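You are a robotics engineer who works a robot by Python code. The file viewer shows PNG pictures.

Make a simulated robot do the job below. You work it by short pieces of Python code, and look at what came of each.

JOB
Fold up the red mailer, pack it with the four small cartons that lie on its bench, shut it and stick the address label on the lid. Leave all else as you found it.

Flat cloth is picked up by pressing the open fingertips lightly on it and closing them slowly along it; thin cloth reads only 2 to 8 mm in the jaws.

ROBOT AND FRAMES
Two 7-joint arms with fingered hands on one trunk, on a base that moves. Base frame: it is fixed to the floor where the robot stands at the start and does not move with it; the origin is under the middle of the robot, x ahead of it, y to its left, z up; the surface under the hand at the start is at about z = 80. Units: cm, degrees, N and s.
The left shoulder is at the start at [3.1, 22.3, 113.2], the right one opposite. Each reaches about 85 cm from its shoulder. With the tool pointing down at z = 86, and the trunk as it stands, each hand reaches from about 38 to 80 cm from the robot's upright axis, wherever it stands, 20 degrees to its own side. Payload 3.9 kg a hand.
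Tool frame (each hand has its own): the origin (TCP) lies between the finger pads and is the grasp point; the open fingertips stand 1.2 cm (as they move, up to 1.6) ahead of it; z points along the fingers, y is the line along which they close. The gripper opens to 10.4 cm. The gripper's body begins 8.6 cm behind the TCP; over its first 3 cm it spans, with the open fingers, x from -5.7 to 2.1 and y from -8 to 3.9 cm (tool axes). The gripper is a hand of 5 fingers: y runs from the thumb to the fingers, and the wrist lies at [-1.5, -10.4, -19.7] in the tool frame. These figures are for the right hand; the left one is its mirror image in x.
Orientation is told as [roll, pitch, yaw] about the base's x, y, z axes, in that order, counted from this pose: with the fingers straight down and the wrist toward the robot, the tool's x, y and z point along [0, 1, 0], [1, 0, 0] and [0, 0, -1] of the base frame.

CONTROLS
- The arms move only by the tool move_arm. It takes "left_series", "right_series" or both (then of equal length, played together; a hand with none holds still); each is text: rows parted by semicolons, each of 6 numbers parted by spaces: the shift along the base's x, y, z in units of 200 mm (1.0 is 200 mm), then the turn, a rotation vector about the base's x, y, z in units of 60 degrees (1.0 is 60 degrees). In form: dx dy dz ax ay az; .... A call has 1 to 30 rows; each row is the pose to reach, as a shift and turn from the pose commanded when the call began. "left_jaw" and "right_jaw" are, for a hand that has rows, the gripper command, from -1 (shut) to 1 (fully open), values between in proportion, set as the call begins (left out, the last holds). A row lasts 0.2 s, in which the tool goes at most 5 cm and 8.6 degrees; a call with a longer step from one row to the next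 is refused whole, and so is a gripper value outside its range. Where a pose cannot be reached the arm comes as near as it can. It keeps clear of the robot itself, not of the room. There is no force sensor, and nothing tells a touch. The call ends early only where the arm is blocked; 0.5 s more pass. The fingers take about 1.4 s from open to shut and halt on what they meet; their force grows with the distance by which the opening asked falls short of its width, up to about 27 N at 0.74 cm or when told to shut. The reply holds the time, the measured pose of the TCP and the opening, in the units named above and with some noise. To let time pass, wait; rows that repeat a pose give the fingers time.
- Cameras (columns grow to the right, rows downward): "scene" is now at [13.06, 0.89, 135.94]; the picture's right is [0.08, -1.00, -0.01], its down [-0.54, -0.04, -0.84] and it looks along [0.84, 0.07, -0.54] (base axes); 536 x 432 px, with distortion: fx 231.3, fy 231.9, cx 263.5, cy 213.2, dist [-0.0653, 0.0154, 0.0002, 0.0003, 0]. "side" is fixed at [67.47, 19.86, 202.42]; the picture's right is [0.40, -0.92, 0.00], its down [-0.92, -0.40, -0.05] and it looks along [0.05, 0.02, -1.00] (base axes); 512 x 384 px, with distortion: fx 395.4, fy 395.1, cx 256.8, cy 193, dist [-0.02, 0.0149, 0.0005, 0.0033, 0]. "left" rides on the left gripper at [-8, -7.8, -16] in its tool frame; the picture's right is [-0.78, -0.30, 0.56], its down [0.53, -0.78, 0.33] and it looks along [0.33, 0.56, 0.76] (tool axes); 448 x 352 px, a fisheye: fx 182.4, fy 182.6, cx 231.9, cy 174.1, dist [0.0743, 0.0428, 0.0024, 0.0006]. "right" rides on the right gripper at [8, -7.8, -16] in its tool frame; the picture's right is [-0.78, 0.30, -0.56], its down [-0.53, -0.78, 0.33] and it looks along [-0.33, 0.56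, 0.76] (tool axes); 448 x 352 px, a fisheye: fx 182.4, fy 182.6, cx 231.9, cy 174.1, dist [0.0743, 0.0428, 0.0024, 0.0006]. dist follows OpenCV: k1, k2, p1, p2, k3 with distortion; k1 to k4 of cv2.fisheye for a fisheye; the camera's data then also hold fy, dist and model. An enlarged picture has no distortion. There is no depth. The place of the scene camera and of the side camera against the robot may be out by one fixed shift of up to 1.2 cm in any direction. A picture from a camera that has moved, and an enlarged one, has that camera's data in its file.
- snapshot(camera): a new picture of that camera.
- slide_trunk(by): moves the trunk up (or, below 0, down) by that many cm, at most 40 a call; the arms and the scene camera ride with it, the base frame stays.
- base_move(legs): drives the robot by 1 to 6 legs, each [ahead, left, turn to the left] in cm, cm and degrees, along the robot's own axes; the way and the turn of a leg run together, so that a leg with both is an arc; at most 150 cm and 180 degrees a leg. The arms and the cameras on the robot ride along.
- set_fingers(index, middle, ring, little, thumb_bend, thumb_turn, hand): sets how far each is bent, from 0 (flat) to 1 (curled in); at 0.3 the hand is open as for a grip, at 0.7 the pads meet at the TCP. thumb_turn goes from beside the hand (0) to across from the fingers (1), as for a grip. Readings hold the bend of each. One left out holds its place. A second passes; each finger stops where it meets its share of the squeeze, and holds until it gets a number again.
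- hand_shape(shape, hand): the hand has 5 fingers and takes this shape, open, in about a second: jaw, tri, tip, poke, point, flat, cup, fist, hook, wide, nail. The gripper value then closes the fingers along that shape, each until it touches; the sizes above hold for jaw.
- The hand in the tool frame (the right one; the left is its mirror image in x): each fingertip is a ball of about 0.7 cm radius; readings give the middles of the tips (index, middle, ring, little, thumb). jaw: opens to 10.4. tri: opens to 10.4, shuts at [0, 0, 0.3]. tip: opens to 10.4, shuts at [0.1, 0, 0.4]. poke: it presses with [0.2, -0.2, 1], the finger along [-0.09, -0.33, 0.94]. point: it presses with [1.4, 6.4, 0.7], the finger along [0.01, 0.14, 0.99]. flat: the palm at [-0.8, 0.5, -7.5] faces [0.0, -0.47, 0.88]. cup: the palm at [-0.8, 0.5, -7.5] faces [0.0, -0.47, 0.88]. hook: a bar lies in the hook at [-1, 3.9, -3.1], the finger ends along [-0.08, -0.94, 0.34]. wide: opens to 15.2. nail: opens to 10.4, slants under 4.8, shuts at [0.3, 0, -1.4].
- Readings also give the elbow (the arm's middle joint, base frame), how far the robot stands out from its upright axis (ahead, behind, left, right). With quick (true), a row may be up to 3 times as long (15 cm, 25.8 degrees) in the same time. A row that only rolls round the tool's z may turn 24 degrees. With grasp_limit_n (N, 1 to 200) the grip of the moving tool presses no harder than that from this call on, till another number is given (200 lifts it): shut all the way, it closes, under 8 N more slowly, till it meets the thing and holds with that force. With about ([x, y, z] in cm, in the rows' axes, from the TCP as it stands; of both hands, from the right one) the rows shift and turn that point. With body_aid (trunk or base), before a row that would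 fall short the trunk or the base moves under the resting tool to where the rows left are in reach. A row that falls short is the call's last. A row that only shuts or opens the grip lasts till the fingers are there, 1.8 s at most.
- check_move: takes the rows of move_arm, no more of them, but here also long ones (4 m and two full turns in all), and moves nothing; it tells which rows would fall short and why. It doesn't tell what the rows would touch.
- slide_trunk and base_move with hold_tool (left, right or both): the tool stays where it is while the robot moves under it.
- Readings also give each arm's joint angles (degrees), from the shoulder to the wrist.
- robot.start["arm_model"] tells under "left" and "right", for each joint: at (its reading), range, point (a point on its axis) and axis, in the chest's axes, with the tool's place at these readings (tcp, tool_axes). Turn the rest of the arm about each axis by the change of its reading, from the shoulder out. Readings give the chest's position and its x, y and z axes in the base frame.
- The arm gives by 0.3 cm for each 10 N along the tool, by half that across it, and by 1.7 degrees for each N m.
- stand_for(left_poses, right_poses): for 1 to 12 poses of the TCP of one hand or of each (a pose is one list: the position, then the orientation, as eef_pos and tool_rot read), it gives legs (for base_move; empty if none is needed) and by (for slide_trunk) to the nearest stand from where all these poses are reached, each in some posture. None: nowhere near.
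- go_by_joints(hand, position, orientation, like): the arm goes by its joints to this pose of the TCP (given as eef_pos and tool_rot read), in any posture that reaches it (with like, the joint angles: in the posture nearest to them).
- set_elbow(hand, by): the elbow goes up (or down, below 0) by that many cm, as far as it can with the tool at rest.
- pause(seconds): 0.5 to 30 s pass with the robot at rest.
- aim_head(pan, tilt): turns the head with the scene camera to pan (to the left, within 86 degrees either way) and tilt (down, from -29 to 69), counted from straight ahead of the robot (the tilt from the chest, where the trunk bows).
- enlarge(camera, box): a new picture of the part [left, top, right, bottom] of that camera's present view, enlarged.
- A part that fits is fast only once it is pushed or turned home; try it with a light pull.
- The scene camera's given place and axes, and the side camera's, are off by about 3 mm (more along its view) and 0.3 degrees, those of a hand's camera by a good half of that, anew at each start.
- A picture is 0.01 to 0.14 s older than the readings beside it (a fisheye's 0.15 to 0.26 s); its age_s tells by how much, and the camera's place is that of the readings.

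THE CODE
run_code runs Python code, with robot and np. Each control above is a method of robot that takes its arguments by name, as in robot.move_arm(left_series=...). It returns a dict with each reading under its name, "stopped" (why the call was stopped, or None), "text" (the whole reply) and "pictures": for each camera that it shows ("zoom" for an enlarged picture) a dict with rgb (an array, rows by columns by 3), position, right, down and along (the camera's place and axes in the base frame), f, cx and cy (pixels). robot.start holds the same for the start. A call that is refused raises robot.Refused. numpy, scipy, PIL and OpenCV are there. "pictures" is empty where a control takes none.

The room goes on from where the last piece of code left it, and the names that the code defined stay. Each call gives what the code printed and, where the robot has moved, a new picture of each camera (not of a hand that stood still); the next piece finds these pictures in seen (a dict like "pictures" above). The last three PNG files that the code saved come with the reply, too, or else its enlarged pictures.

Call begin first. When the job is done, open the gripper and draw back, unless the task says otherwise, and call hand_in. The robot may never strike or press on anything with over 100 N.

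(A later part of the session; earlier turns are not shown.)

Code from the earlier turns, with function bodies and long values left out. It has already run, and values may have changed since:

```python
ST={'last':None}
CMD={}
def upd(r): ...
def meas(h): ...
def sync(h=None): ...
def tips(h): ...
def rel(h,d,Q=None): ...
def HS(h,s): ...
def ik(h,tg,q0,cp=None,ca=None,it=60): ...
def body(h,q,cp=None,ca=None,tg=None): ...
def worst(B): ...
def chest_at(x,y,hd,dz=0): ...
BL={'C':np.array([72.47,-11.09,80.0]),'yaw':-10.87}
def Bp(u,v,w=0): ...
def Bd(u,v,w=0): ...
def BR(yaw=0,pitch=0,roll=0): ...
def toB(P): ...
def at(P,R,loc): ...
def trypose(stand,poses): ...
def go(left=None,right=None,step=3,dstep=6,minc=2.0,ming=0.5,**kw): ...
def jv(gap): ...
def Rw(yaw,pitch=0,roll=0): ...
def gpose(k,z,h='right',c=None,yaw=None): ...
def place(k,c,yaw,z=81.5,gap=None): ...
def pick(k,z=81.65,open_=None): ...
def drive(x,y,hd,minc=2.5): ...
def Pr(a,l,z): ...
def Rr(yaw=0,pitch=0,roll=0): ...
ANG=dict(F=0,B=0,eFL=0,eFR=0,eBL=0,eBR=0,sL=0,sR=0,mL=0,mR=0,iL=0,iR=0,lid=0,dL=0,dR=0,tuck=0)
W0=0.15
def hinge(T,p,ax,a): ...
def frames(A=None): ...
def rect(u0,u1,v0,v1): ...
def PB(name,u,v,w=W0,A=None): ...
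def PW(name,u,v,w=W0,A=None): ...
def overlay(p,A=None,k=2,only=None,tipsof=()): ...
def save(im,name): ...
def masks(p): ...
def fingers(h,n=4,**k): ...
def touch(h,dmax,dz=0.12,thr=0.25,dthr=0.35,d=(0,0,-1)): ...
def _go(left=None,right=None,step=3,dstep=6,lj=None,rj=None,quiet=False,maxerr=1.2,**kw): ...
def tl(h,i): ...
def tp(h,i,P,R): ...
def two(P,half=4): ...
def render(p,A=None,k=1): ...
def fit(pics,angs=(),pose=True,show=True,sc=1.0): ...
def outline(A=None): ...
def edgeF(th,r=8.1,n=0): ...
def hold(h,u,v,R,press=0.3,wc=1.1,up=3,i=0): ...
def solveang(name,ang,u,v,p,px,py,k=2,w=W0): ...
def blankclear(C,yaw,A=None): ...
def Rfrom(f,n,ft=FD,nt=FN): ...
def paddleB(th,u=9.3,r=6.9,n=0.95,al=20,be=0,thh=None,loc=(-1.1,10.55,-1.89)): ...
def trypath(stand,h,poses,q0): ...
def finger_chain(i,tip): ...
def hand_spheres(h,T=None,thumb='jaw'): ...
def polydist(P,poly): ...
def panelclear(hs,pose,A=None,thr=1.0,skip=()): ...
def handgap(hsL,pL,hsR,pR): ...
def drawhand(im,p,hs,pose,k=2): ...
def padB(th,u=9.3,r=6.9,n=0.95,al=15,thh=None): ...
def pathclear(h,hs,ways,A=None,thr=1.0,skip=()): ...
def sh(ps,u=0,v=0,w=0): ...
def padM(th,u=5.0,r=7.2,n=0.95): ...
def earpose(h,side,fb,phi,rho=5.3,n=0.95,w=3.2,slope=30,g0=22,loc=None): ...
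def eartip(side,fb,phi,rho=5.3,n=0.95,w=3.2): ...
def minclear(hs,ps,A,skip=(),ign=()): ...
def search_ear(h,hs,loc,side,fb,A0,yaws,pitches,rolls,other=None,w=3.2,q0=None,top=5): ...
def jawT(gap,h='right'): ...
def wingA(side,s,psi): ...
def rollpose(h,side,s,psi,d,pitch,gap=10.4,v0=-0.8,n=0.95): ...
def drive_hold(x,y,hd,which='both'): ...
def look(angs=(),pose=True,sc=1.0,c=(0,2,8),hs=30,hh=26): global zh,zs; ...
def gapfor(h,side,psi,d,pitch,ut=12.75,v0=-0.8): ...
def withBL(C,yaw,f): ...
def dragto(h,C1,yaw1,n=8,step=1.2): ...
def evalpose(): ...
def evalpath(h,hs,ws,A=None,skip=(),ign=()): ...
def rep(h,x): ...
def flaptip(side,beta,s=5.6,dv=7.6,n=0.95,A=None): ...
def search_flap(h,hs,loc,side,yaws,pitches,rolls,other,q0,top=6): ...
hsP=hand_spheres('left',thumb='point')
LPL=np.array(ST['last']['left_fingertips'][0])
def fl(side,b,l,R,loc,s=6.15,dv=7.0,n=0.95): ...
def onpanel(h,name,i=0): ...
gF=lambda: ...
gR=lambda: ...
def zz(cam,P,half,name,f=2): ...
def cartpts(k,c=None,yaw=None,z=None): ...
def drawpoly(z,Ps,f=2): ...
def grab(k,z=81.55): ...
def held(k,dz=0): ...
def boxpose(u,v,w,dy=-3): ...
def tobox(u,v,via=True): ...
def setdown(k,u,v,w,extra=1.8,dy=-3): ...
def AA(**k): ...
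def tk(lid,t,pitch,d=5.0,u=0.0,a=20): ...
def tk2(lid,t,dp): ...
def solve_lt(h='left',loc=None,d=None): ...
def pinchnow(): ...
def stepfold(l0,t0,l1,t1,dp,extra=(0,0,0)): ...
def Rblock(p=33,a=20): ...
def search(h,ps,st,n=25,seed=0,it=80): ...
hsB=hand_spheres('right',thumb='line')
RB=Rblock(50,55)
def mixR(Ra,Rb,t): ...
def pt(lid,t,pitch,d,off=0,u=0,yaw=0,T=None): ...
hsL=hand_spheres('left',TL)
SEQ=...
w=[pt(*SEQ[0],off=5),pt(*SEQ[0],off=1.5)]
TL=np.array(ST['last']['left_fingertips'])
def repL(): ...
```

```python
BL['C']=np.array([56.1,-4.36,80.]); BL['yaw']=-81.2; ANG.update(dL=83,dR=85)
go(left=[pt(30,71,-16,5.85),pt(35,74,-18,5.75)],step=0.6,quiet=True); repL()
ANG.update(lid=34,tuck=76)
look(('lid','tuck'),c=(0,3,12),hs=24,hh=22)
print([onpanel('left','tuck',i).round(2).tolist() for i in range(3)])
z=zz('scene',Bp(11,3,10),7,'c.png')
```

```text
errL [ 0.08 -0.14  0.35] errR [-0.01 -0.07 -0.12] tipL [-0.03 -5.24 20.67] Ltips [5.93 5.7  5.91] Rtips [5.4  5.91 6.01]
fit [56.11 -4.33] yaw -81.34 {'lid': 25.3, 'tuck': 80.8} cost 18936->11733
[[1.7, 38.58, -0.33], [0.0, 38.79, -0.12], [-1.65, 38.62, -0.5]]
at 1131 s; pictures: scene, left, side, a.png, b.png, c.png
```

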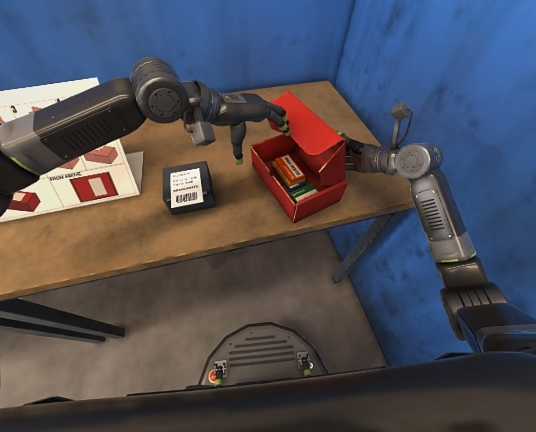

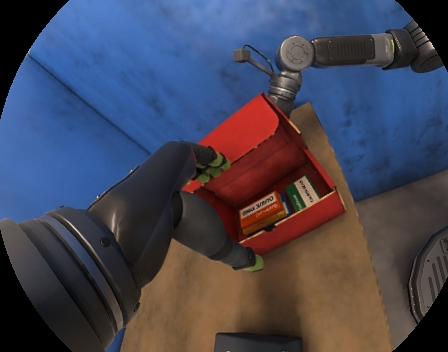

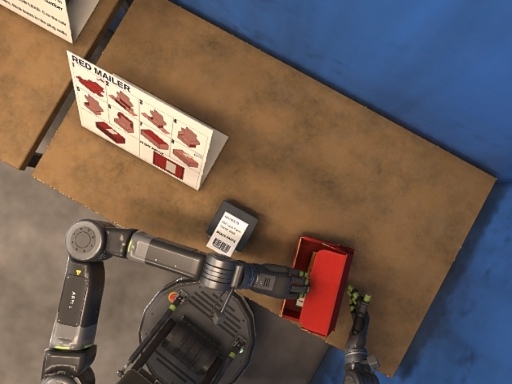

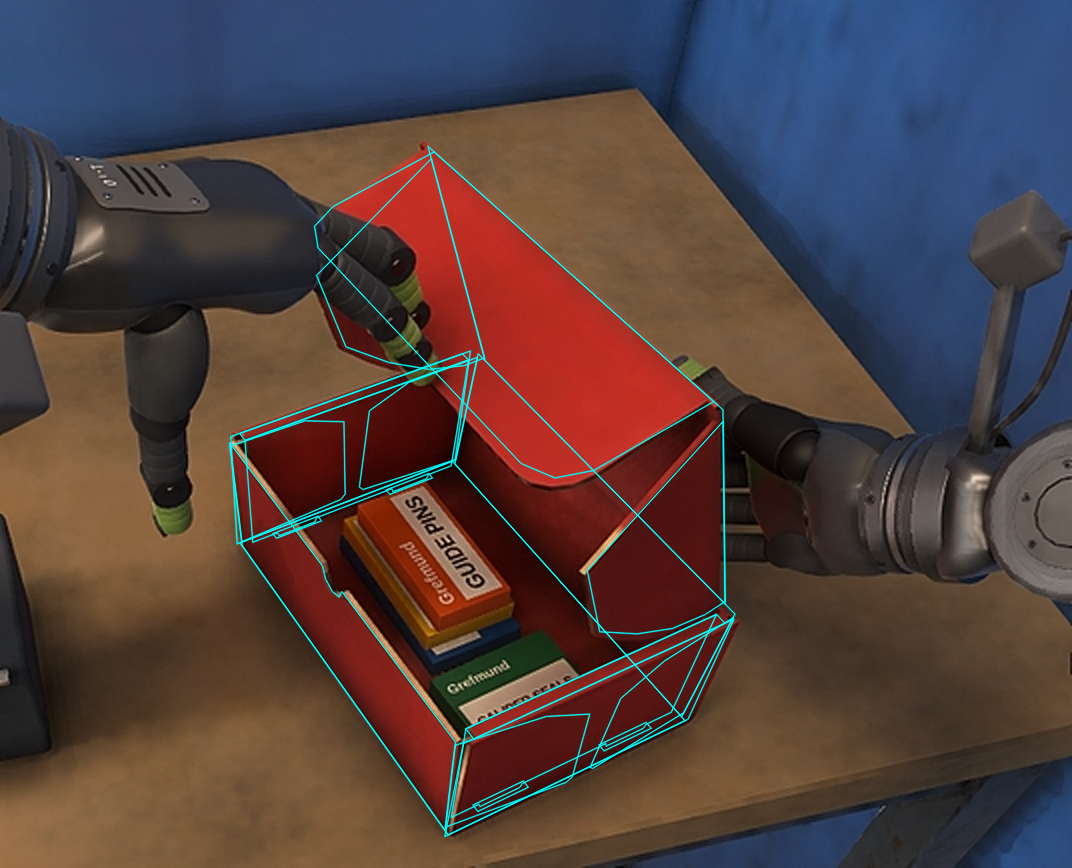

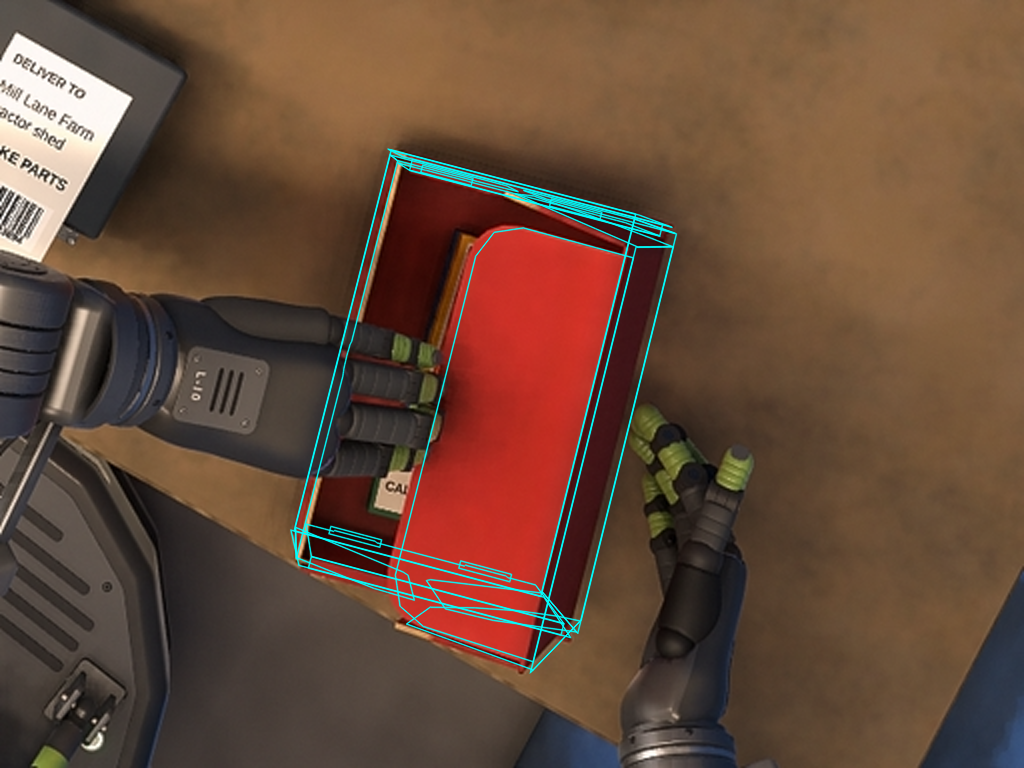

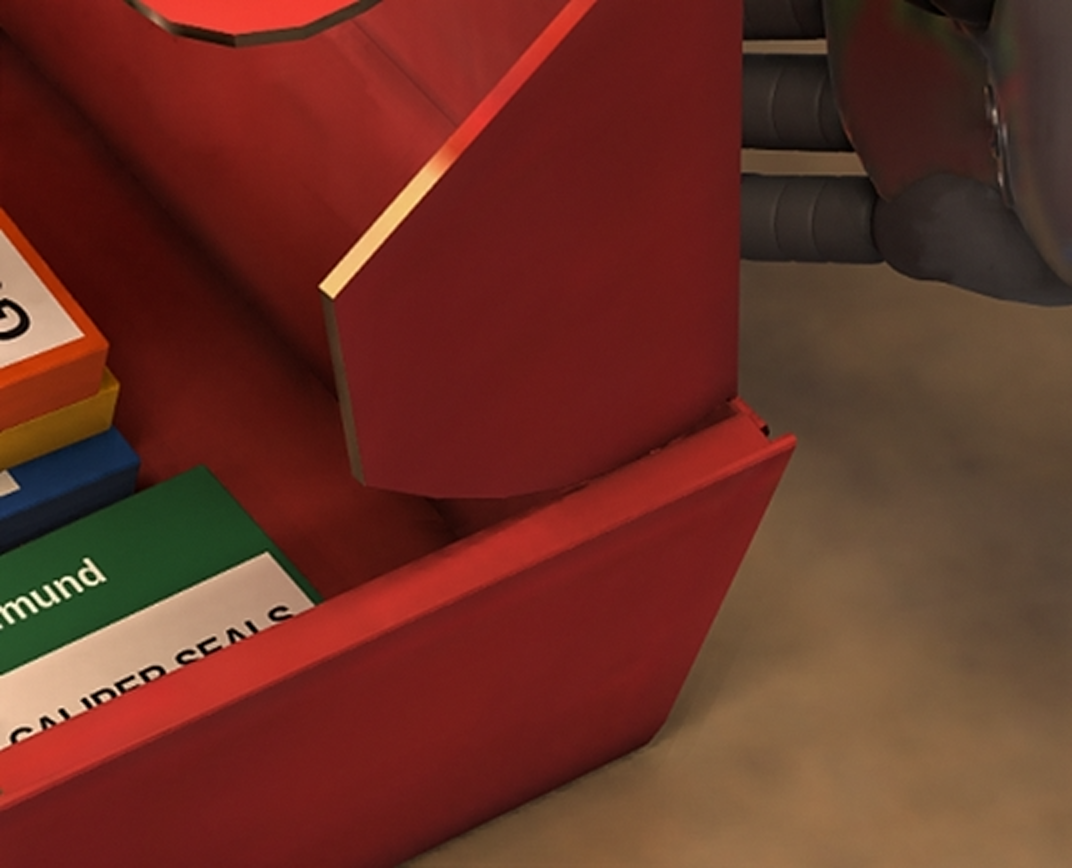

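```python
z=zz('scene',Bp(-11,4,10),6,'a.png')
z=zz('side',Bp(-11,3,10),9,'b.png')
z=zz('left',Bp(11,3,10),8,'c.png')
go(left=[pt(27,76,-17,7.2),pt(23,64,-15,7.0),pt(18,55,-13,6.8),pt(16,54,-12,6,off=2.5)],step=0.8,quiet=True); repL()
```

```text
errL [ 0.17 -0.1   0.27] errR [ 0.02 -0.09 -0.13] tipL [-0.2   1.25 28.64] Ltips [5.93 5.98 5.91] Rtips [5.4  5.91 6.01]
at 1141 s; pictures: scene, left, side, a.png, b.png, c.png
```

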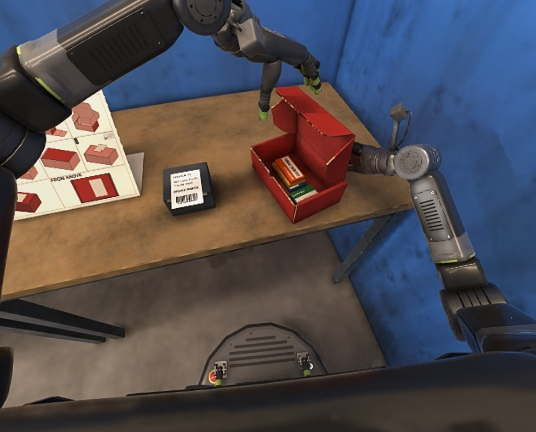

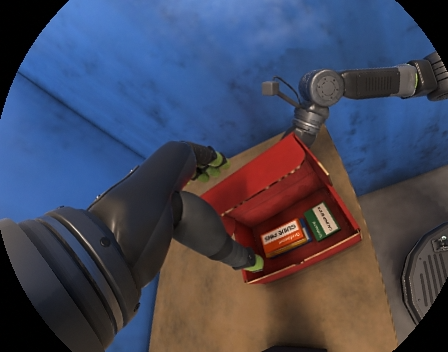

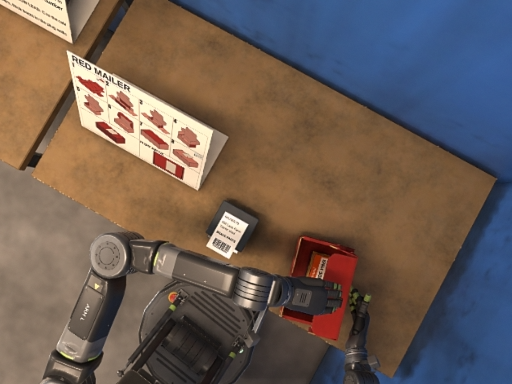

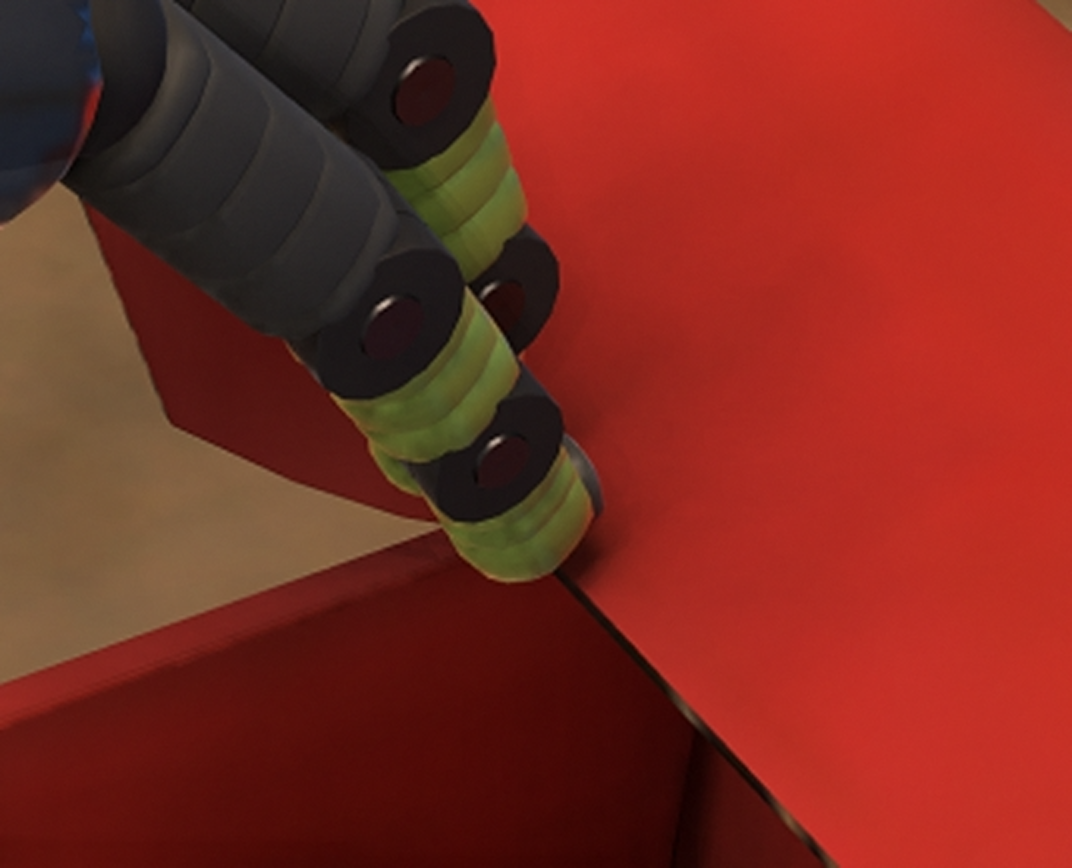

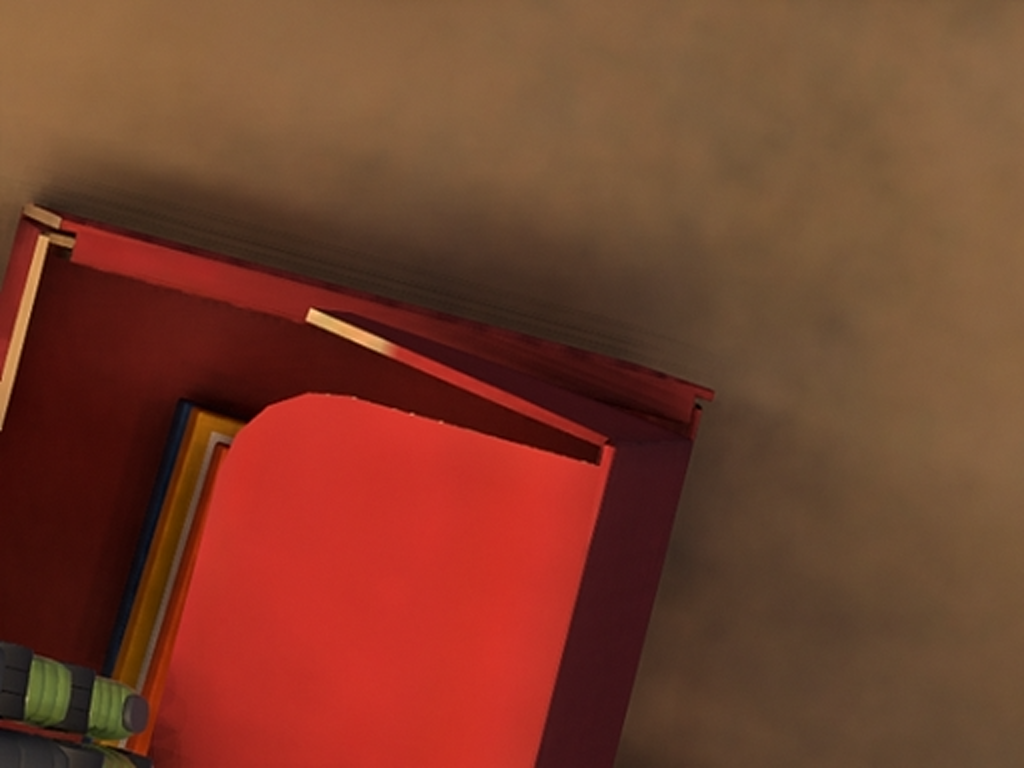

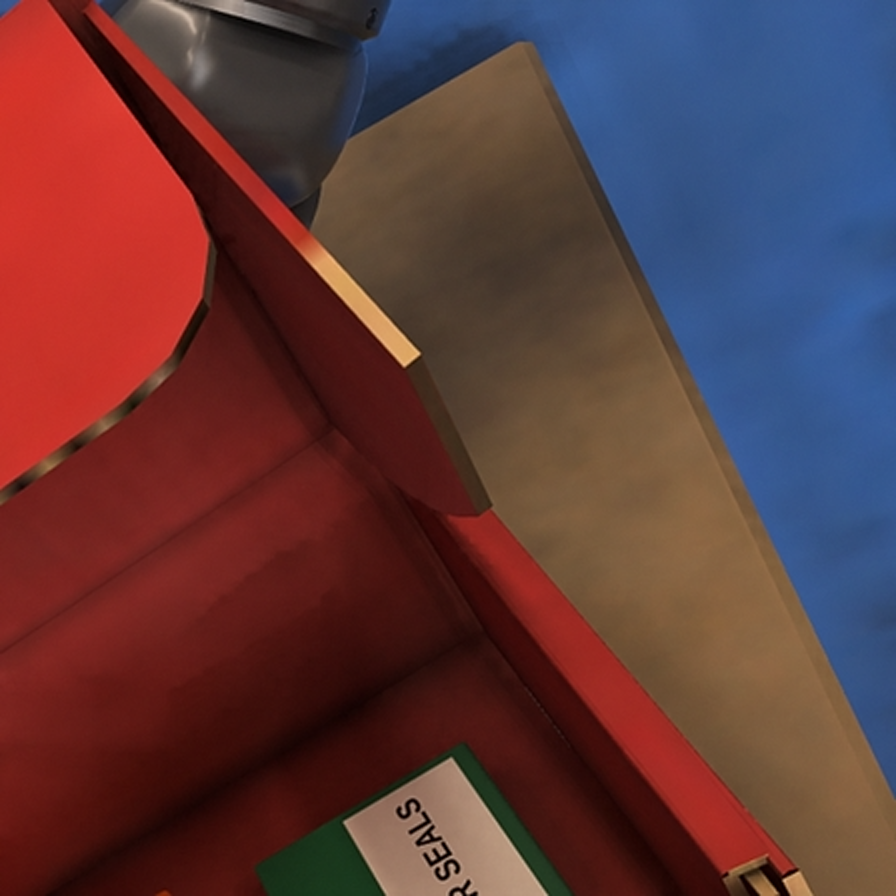

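```python
print(LPL)
ANG.update(lid=16,tuck=55); BL['C']=np.array([56.1,-4.36,80.]); BL['yaw']=-81.2
look(('lid','tuck'),c=(0,3,14),hs=24,hh=22)
res=[]
for side,sg in (('L',-1),('R',1)):
    for yaw in (0,15,30):
        for pitch in (-25,-35,-45):
            R=BR(sg*yaw,pitch); m=(9,); 
            for b,s in [(82,6.3),(95,6.1),(110,5.8),(122,5.5),(134,5.2)]:
                A=AA(**{'d'+side:b})
                ps=at(PW('d'+side,sg*(10.75+s),15.75+8.8,W0-0.9,A),R,LPL)
                c=minclear(hsP,ps,A,skip=('indextip','index2')); m=min(m,c)
                q,e=ik('left',ps,ST['last']['left_joint angles'],it=80); wv=worst(body('left',q))
                m2=wv if b==82 else min(m2,wv)
            print(side,yaw,pitch,m,m2,round(e,1),np.round(q).astype(int))
```

```text
[-1.43  6.15 -0.06]
fit [56.15 -4.36] yaw -81.21 {'lid': 15.5, 'tuck': 62.8} cost 12984->12245
L 0 -25 (-0.0, 'dL', 'index1') (12.8, 'disp', 'fa1') 0.0 [ 77  18 -72  66 101 -39 -36]
L 0 -35 (0.2, 'dL', 'index1') (8.8, 'disp', 'fa1') 0.0 [ 69  18 -65  67 107 -33 -48]
L 0 -45 (0.4, 'dL', 'index1') (4.3, 'disp', 'fa1') 0.0 [ 60  15 -54  65 115 -33 -66]
L 15 -25 (0.4, 'dL', 'index1') (13.1, 'card', 'wrist') 0.0 [ 79   6 -63  39 115 -60 -67]
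L 15 -35 (0.6, 'dL', 'index1') (9.6, 'disp', 'wrist') 0.0 [ 73   6 -56  38 120 -59 -76]
L 15 -45 (0.8, 'dL', 'index1') (5.4, 'disp', 'wrist') 0.0 [ 69   4 -48  33 126 -61 -88]
L 30 -25 (0.8, 'dL', 'index1') (13.3, 'card', 'wrist') 2.6 [ 85  -5 -60  12 120 -77 -89]
L 30 -35 (1.0, 'dL', 'index1') (10.6, 'disp', 'cam') 2.9 [ 81  -4 -55  13 124 -76 -93]
L 30 -45 (1.2, 'dL', 'index1') (6.8, 'disp', 'wrist') 3.5 [  80   -8  -48    2  129  -81 -103]
R 0 -25 (-0.2, 'dR', 'index1') (14.1, 'disp', 'wrist') 0.0 [ 80  23 -85 100  61 -31  19]
R 0 -35 (0.0, 'dR', 'index1') (9.9, 'disp', 'wrist') 0.0 [ 71  25 -80 101  51 -22  19]
R 0 -45 (0.3, 'dR', 'index1') (5.7, 'disp', 'wrist') 0.0 [ 61  24 -76  99  46 -12  15]
R 15 -25 (0.2, 'dR', 'index1') (14.4, 'disp', 'fa0') 0.0 [ 78  20 -85 110  31 -47  53]
R 15 -35 (0.4, 'dR', 'index1') (10.5, 'disp', 'fa0') 0.0 [ 65  22 -78 111  15 -42  52]
R 15 -45 (0.7, 'dR', 'index1') (6.4, 'table', 'elbow') 0.0 [ 50  20 -69 109   2 -32  48]
R 30 -25 (0.6, 'dR', 'index1') (13.4, 'disp', 'elbow') 0.0 [ 80  14 -89 113  19 -67  73]
R 30 -35 (0.8, 'dR', 'index1') (10.1, 'disp', 'elbow') 0.0 [ 68  15 -85 114   0 -64  71]
R 30 -45 (1.0, 'dR', 'index1') (6.5, 'table', 'elbow') 0.0 [ 54  15 -79 113 -18 -56  69]
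at 1144 s; pictures: a.png, b.png
```

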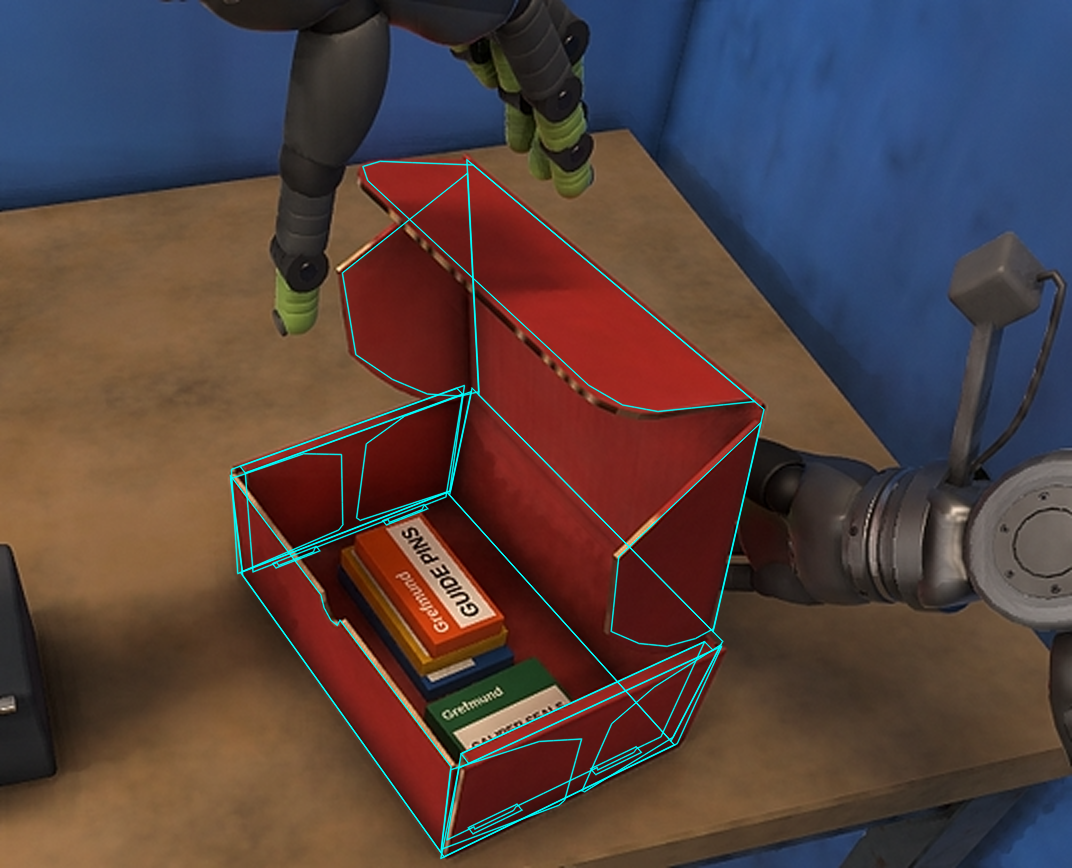

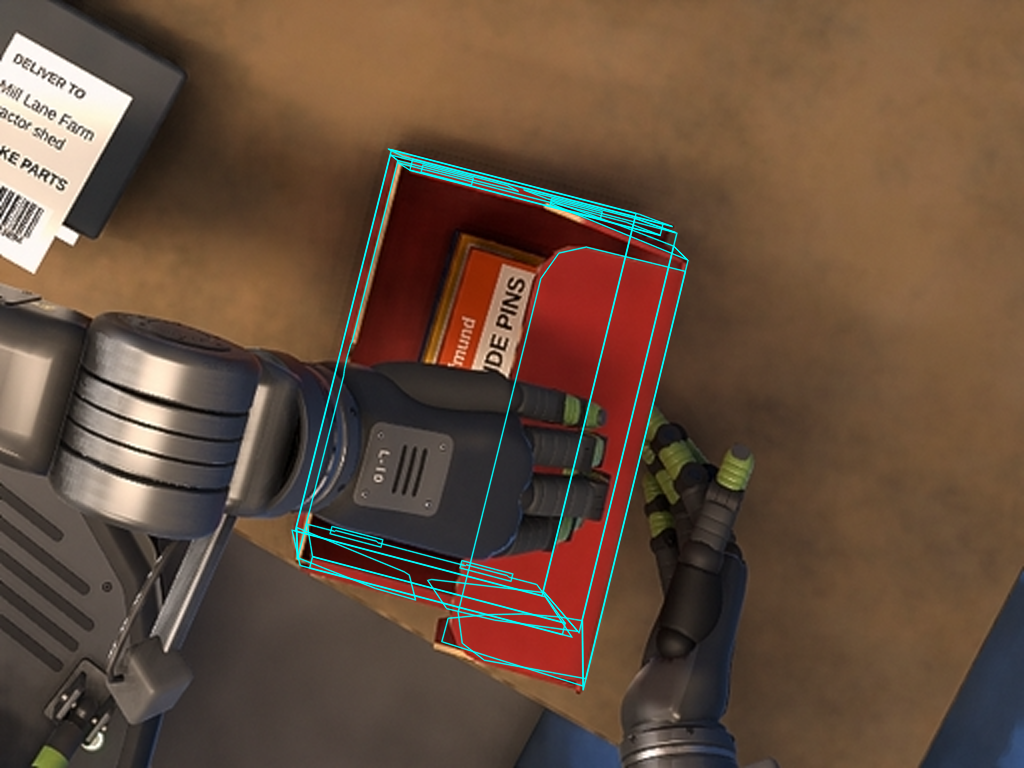

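```python
ANG.update(tuck=64); sync()
TRb=np.array(ST['last']['right_fingertips'])
def rlid(u,dv,off,R=None): return at(PW('lid',u,15.75+dv,W0-0.87-off),RB if R is None else R,TRb[0])
wr=[sh(CMD['right'],v=1.5),rlid(-3,9.5,2.5),rlid(-3,9.5,0.35)]
print(evalpath('right',hsB,wr,skip=('indextip',)), panelclear(hsB,wr[-1],thr=1.5))
RLf=BR(-12,-35)
def fp(side,b,s,R,off=0,dv=8.8,lid=None):
    sg=1 if side=='R' else -1
    A=AA(**{'d'+side:b}); 
    if lid is not None: A['lid']=lid
    return at(PW('d'+side,sg*(10.75+s),15.75+dv,W0-0.87-off,A),R,LPL)
p1=fp('L',83,6.3,RLf,off=2.0)
pa=(Bp(-4,-14,30),BR(-5,-22))
print(evalpath('left',hsL,[sh(CMD['left'],w=2),pa]))
go(left=[sh(CMD['left'],w=2),pa],quiet=True)
HS('left','flat'); HS('left','point'); upd(robot.pause(seconds=0.5)); print(ST['last']['left_fingertips']); sync('left')
go(right=wr,step=1.5,quiet=True)
LPL=np.array(ST['last']['left_fingertips'][0]); hsP=hand_spheres('left',thumb='point')
p1=fp('L',83,6.3,RLf,off=2.0)
wl=[sh(p1,v=-6,w=5),p1]
print(evalpath('left',hsP,wl))
go(left=wl)
print(onpanel('left','dL',0),[onpanel('right','lid',i).round(2).tolist() for i in range(3)])
look(('lid',),c=(0,3,14),hs=24,hh=22)
```

```text
((0.4, 'lid', 'middletip'), (7.1, 'table', 'h2'), 0, (13.3, 'h2', 'cam'), array([ 38,  34, -10, 107,  60, -76,  87])) {'lid': (0.3, 'indextip')}
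((3, '', ''), (25.7, 'card', 'wrist'), 0, (19.6, 'h2', 'cam'), array([ 92,  35, -67,  90, 106, -56, -20]))
[[-1.31, 5.9, 0.36], [0.87, -0.76, -5.82], [2.51, -0.99, -6.34], [3.76, -0.94, -6.56], [-1.82, 3.16, -2.63]]
((1.8, 'dL', 'indextip'), (6.7, 'card', 'wrist'), np.float64(0.5), (24.4, 'h2', 'h2'), array([ 83,  -2, -53,   7, 125, -68, -91]))
plan {'left': (6.7, 'card', 'wrist')} {'left': np.float64(0.5)} (24.4, 'h2', 'h2') {'left': array([ 83,  -2, -53,   7, 125, -68, -91])}
left pos [71.73  3.18 93.81] rpy [  0.  -35.4 -93.2] gap 0.00 q [ 85  -4 -50   1 124 -72 -93] elb [ 46.  31. 110.] err [-0.36  1.05  1.28] 0.4deg
right pos [55.91 -8.69 99.83] rpy [ 65.8  26.1 -36.6] gap 4.75 q [ 38  34  -9 107  60 -76  87] elb [ 16. -22.  91.] err [-0.03  0.08 -0.04] 0.3deg
base [6.58, 22.3, -14.5] chest [5.78, 22.22, 113.38] t 1155.2 stopped None
Traceback (most recent call last):
  File "code206", line 23, in <module>
    go(left=wl)
    ~~^^^^^^^^^
  File "code22", line 12, in go
    r=_go(left=left,right=right,step=step,dstep=dstep,**kw)
  File "code35", line 21, in _go
    status(); raise RuntimeError('large error')
              ^^^^^^^^^^^^^^^^^^^^^^^^^^^^^^^^^
RuntimeError: large error
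at 1155 s; pictures: scene, right, left, side
```

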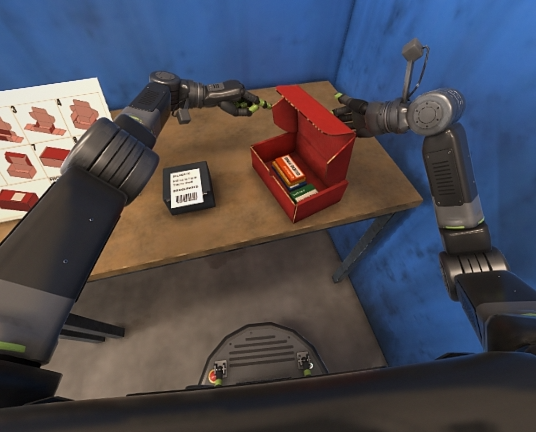

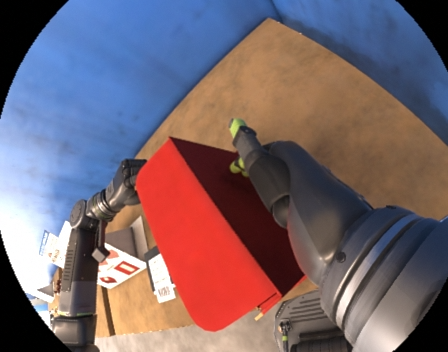

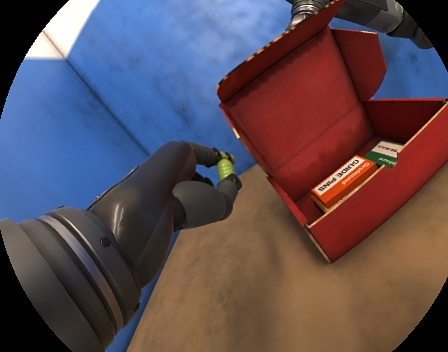

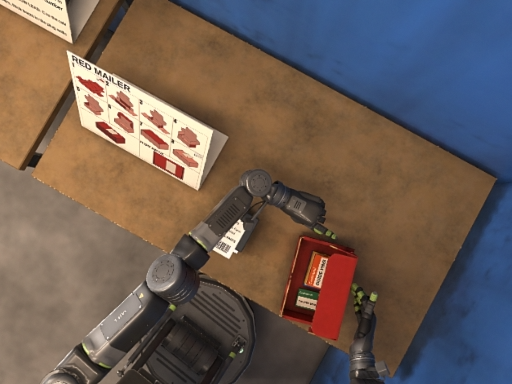

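```python
sync()
cp,ca=chest_at(12.5,22.3,-14.5)
for h in ['left','right']:
    q=np.array(ST['last'][h+'_joint angles'],float)
    if h=='left': q[3]=20
    q,e=ik(h,CMD[h],q,cp,ca,it=150); print(h,np.round(q),e,worst(body(h,q,cp,ca)))
go(left=rel('left',(-0.3,1.0,0.8)),quiet=True,maxerr=2.5); sync('left')
drive_hold(12.5,22.3,-14.5)
for h in ['left','right']: print(worst(body(h,ST['last'][h+'_joint angles'])))
```

```text
left [ 70.  16. -56.  56. 118. -54. -67.] 0.001600850393358381 (8.7, 'card', 'fa2')
right [ 29.  39.  -3. 119.  64. -78.  90.] 0.024365405777193844 (10.5, 'wall', 'elbow')
left pos [71.19  4.17 94.52] rpy [  0.  -35.1 -93. ] gap 0.00 q [ 72  20 -59  60 121 -52 -66] elb [ 52.  45. 102.] err [-0.04 -0.03  0.03] 0.2deg
right pos [55.78 -8.93 99.81] rpy [ 65.9  26.1 -36.9] gap 4.75 q [ 28  39  -2 119  64 -78  90] elb [ 17. -23.  91.] err [-0.13 -0.24 -0.02] 0.4deg
base [12.27, 22.21, -14.3] chest [11.66, 22.24, 113.53] t 1158.1 stopped None
(8.7, 'card', 'fa2')
(10.3, 'wall', 'elbow')
at 1158 s; pictures: scene, left, side
```

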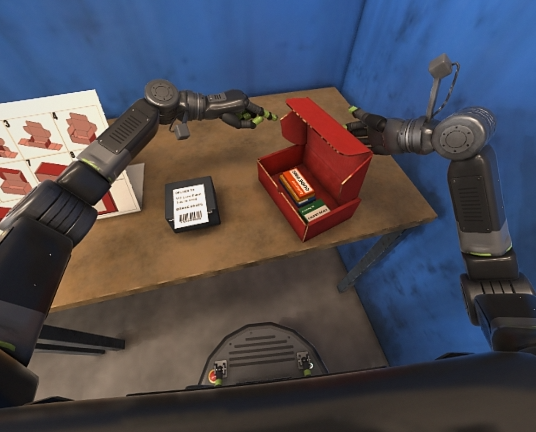

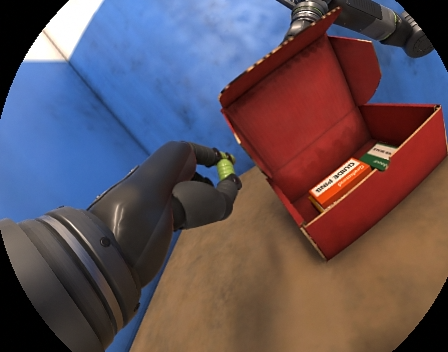

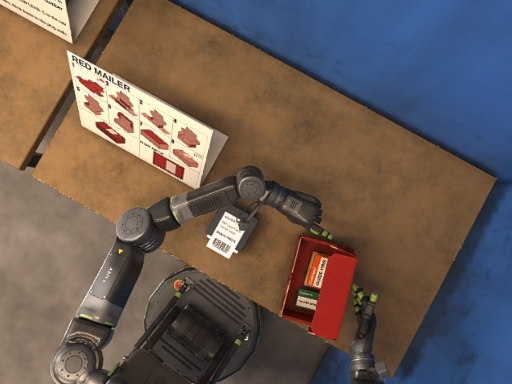

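```python
look(('lid',),c=(0,3,14),hs=24,hh=22)
go(right=rlid(-3,9.5,0.15),step=1,quiet=True)
go(left=fp('L',83,6.3,RLf,off=1.2),step=1,quiet=True)
print(onpanel('left','dL',0),[onpanel('right','lid',i).round(2).tolist() for i in range(3)])
def repP(): print('errL',meas('left')[0]-CMD['left'][0],'errR',meas('right')[0]-CMD['right'][0],'Ltip',ST['last']['left_fingertips'][0],'Rtips',np.array(ST['last']['right_fingertips'])[:3,1],worst(body('left',ST['last']['left_joint angles'])))
go(left=[fp('L',b,s,RLf) for b,s in [(83,6.3),(92,6.15),(102,5.95),(112,5.75)]],step=0.7,quiet=True); repP()
ANG['dL']=112
look(('lid','dL'),c=(0,3,14),hs=24,hh=22)
print(onpanel('left','dL',0))
```

```text
fit [56.16 -4.4 ] yaw -81.68 {'lid': 15.7} cost 14267->14188
[-17.03  24.66  -1.88] [[-2.94, 25.21, -0.74], [-2.34, 23.65, -0.77], [-1.32, 22.33, -0.79]]
errL [0.14 0.07 0.03] errR [-0.08  0.11 -0.05] Ltip [-1.39, 6.35, -0.16] Rtips [5.4  5.91 6.01] (8.8, 'disp', 'fa1')
fit [56.14 -4.42] yaw -81.05 {'lid': 12.9, 'dL': 111.0} cost 18781->15053
[-16.69  24.92  -0.83]
at 1162 s; pictures: scene, left, side, a.png, b.png
```

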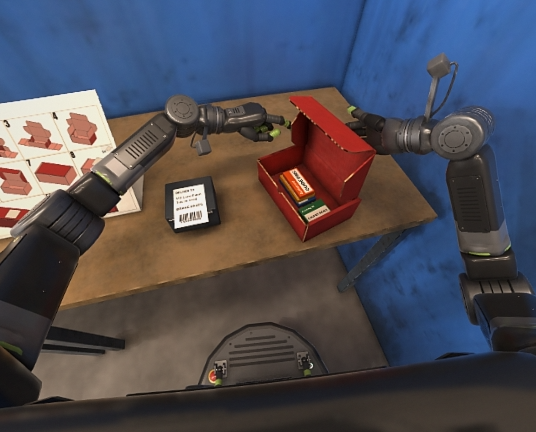

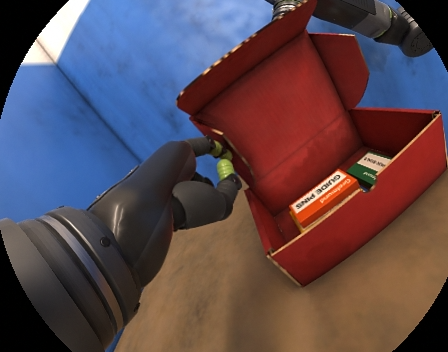

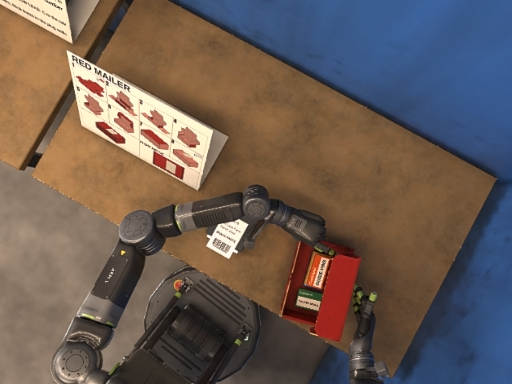

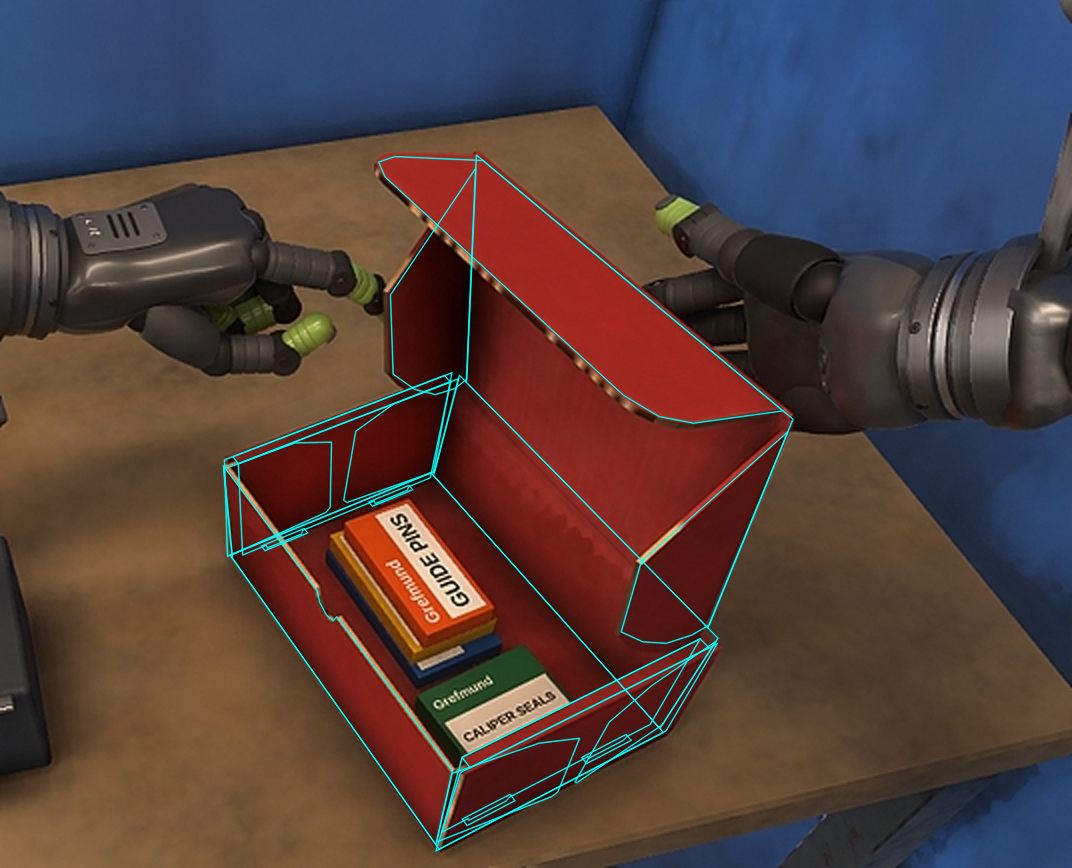

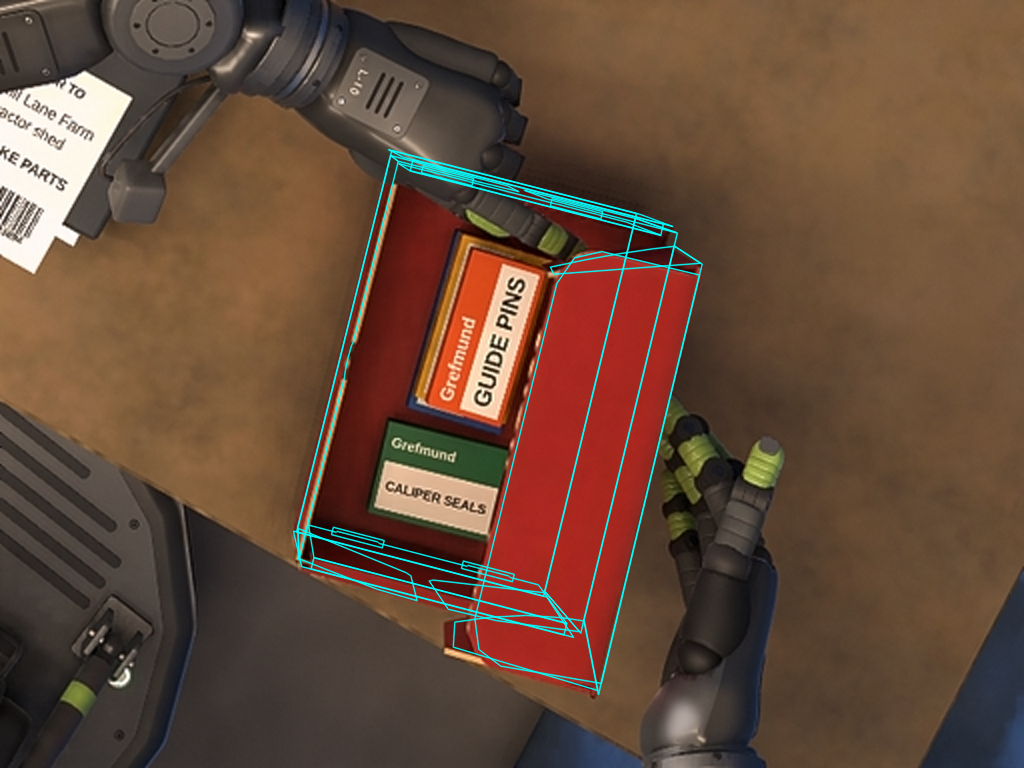

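```python
go(left=[fp('L',b,s,RLf) for b,s in [(118,5.75),(126,5.6),(134,5.45)]],step=0.7,quiet=True); repP()
ANG['dL']=132
look(('lid','dL'),c=(0,3,14),hs=24,hh=22)
print(onpanel('left','dL',0))
```

```text
errL [0.07 0.03 0.05] errR [0.01 0.02 0.03] Ltip [-1.37, 6.2, 0.12] Rtips [5.87 5.91 6.01] (9.1, 'disp', 'fa1')
fit [55.72 -4.69] yaw -83.10 {'lid': 12.5, 'dL': 128.4} cost 18742->14236
[-16.22  24.96  -0.91]
at 1164 s; pictures: scene, left, side, a.png, b.png
```

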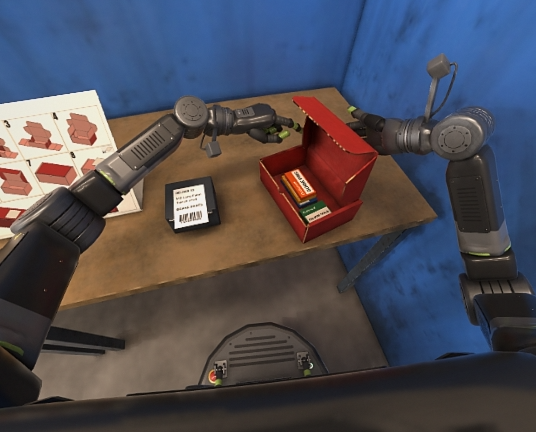

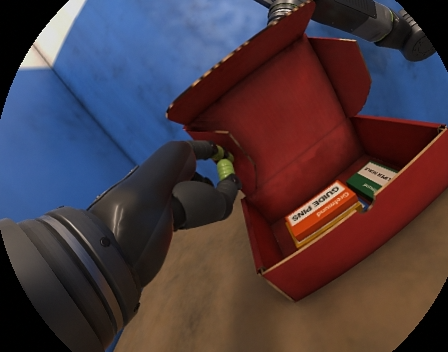

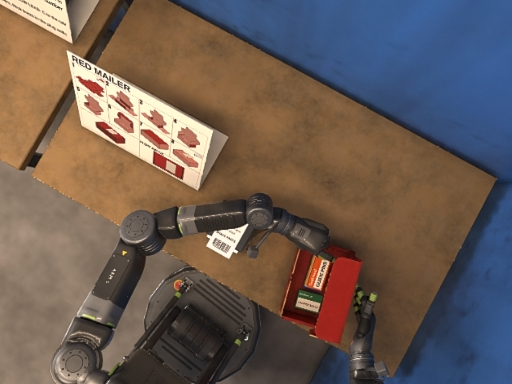

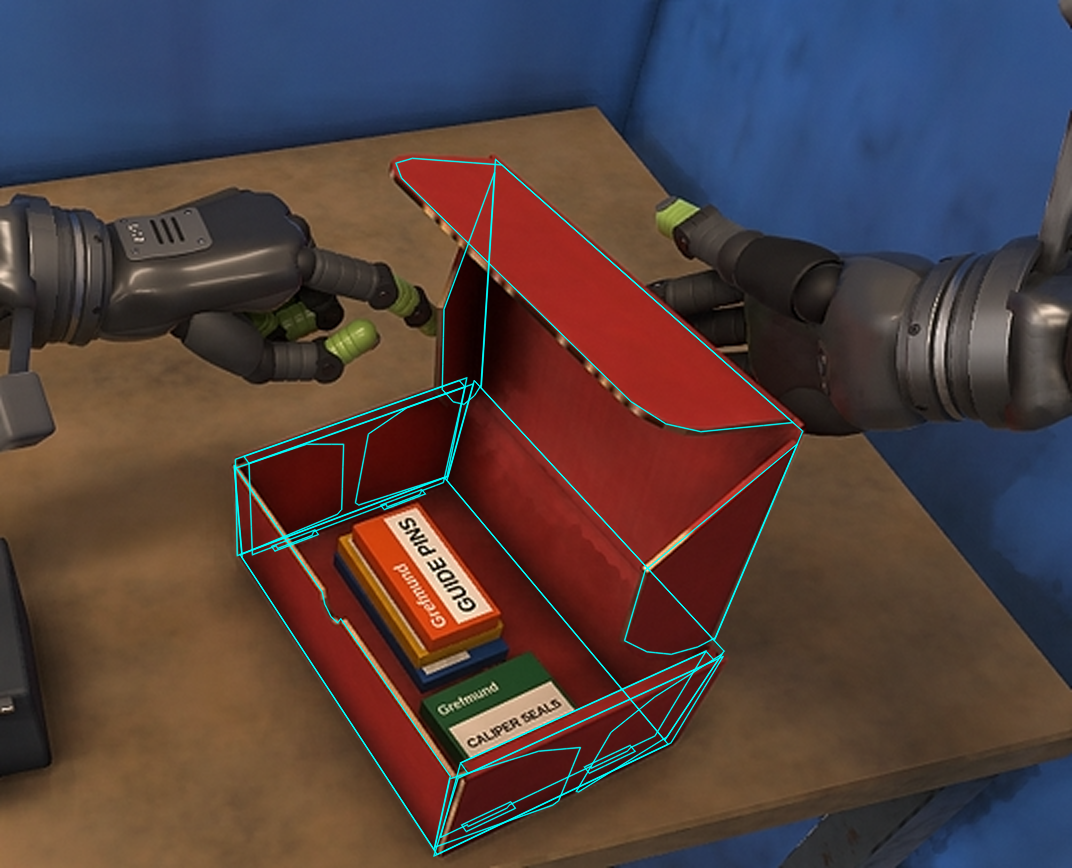

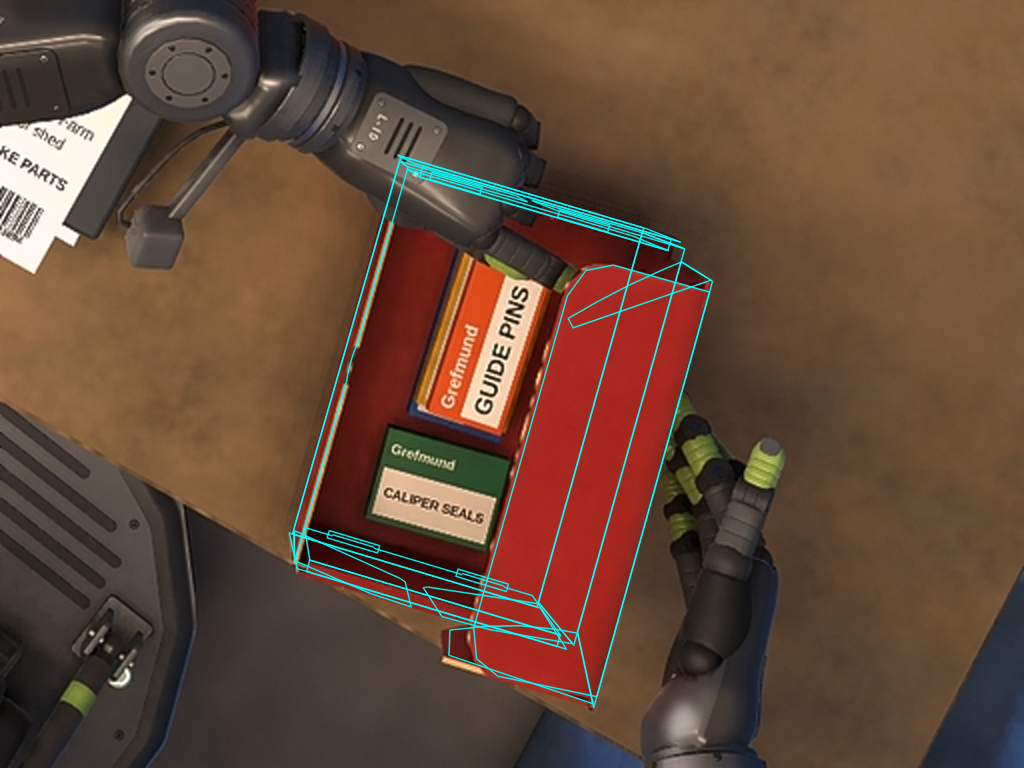

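```python
go(left=[fp('L',135,5.35,RLf)],step=0.7,quiet=True); repP()
upd(robot.pause(seconds=10))
ANG['dL']=132
look(('lid','dL'),c=(0,3,14),hs=24,hh=22); print(onpanel('left','dL',0))
go(left=[fp('L',b,s,RLf) for b,s in [(122,5.6),(110,5.8),(98,6.0),(88,6.2)]]+[fp('L',84,6.5,RLf,off=0.8)],step=1,quiet=True); repP()
upd(robot.pause(seconds=2))
ANG['dL']=95
look(('lid','dL'),c=(0,3,14),hs=24,hh=22)
z=zz('side',Bp(-11,3,10),9,'c.png')
```

```text
errL [-0.01 -0.01 -0.03] errR [-0.15 -0.01  0.03] Ltip [-1.43, 6.14, -0.11] Rtips [5.87 5.91 6.01] (9.1, 'disp', 'fa1')
fit [54.78 -4.64] yaw -86.04 {'lid': 14.1, 'dL': 139.5} cost 20971->14616
[-15.16  25.14  -1.66]
errL [-0.05 -0.03 -0.1 ] errR [-0.07 -0.01 -0.  ] Ltip [-1.33, 6.16, -0.01] Rtips [5.69 6.01 6.01] (8.9, 'disp', 'fa1')
fit [54.78 -4.68] yaw -86.70 {'lid': 15.2, 'dL': 104.0} cost 15356->14317
at 1179 s; pictures: scene, left, side, a.png, b.png, c.png
```

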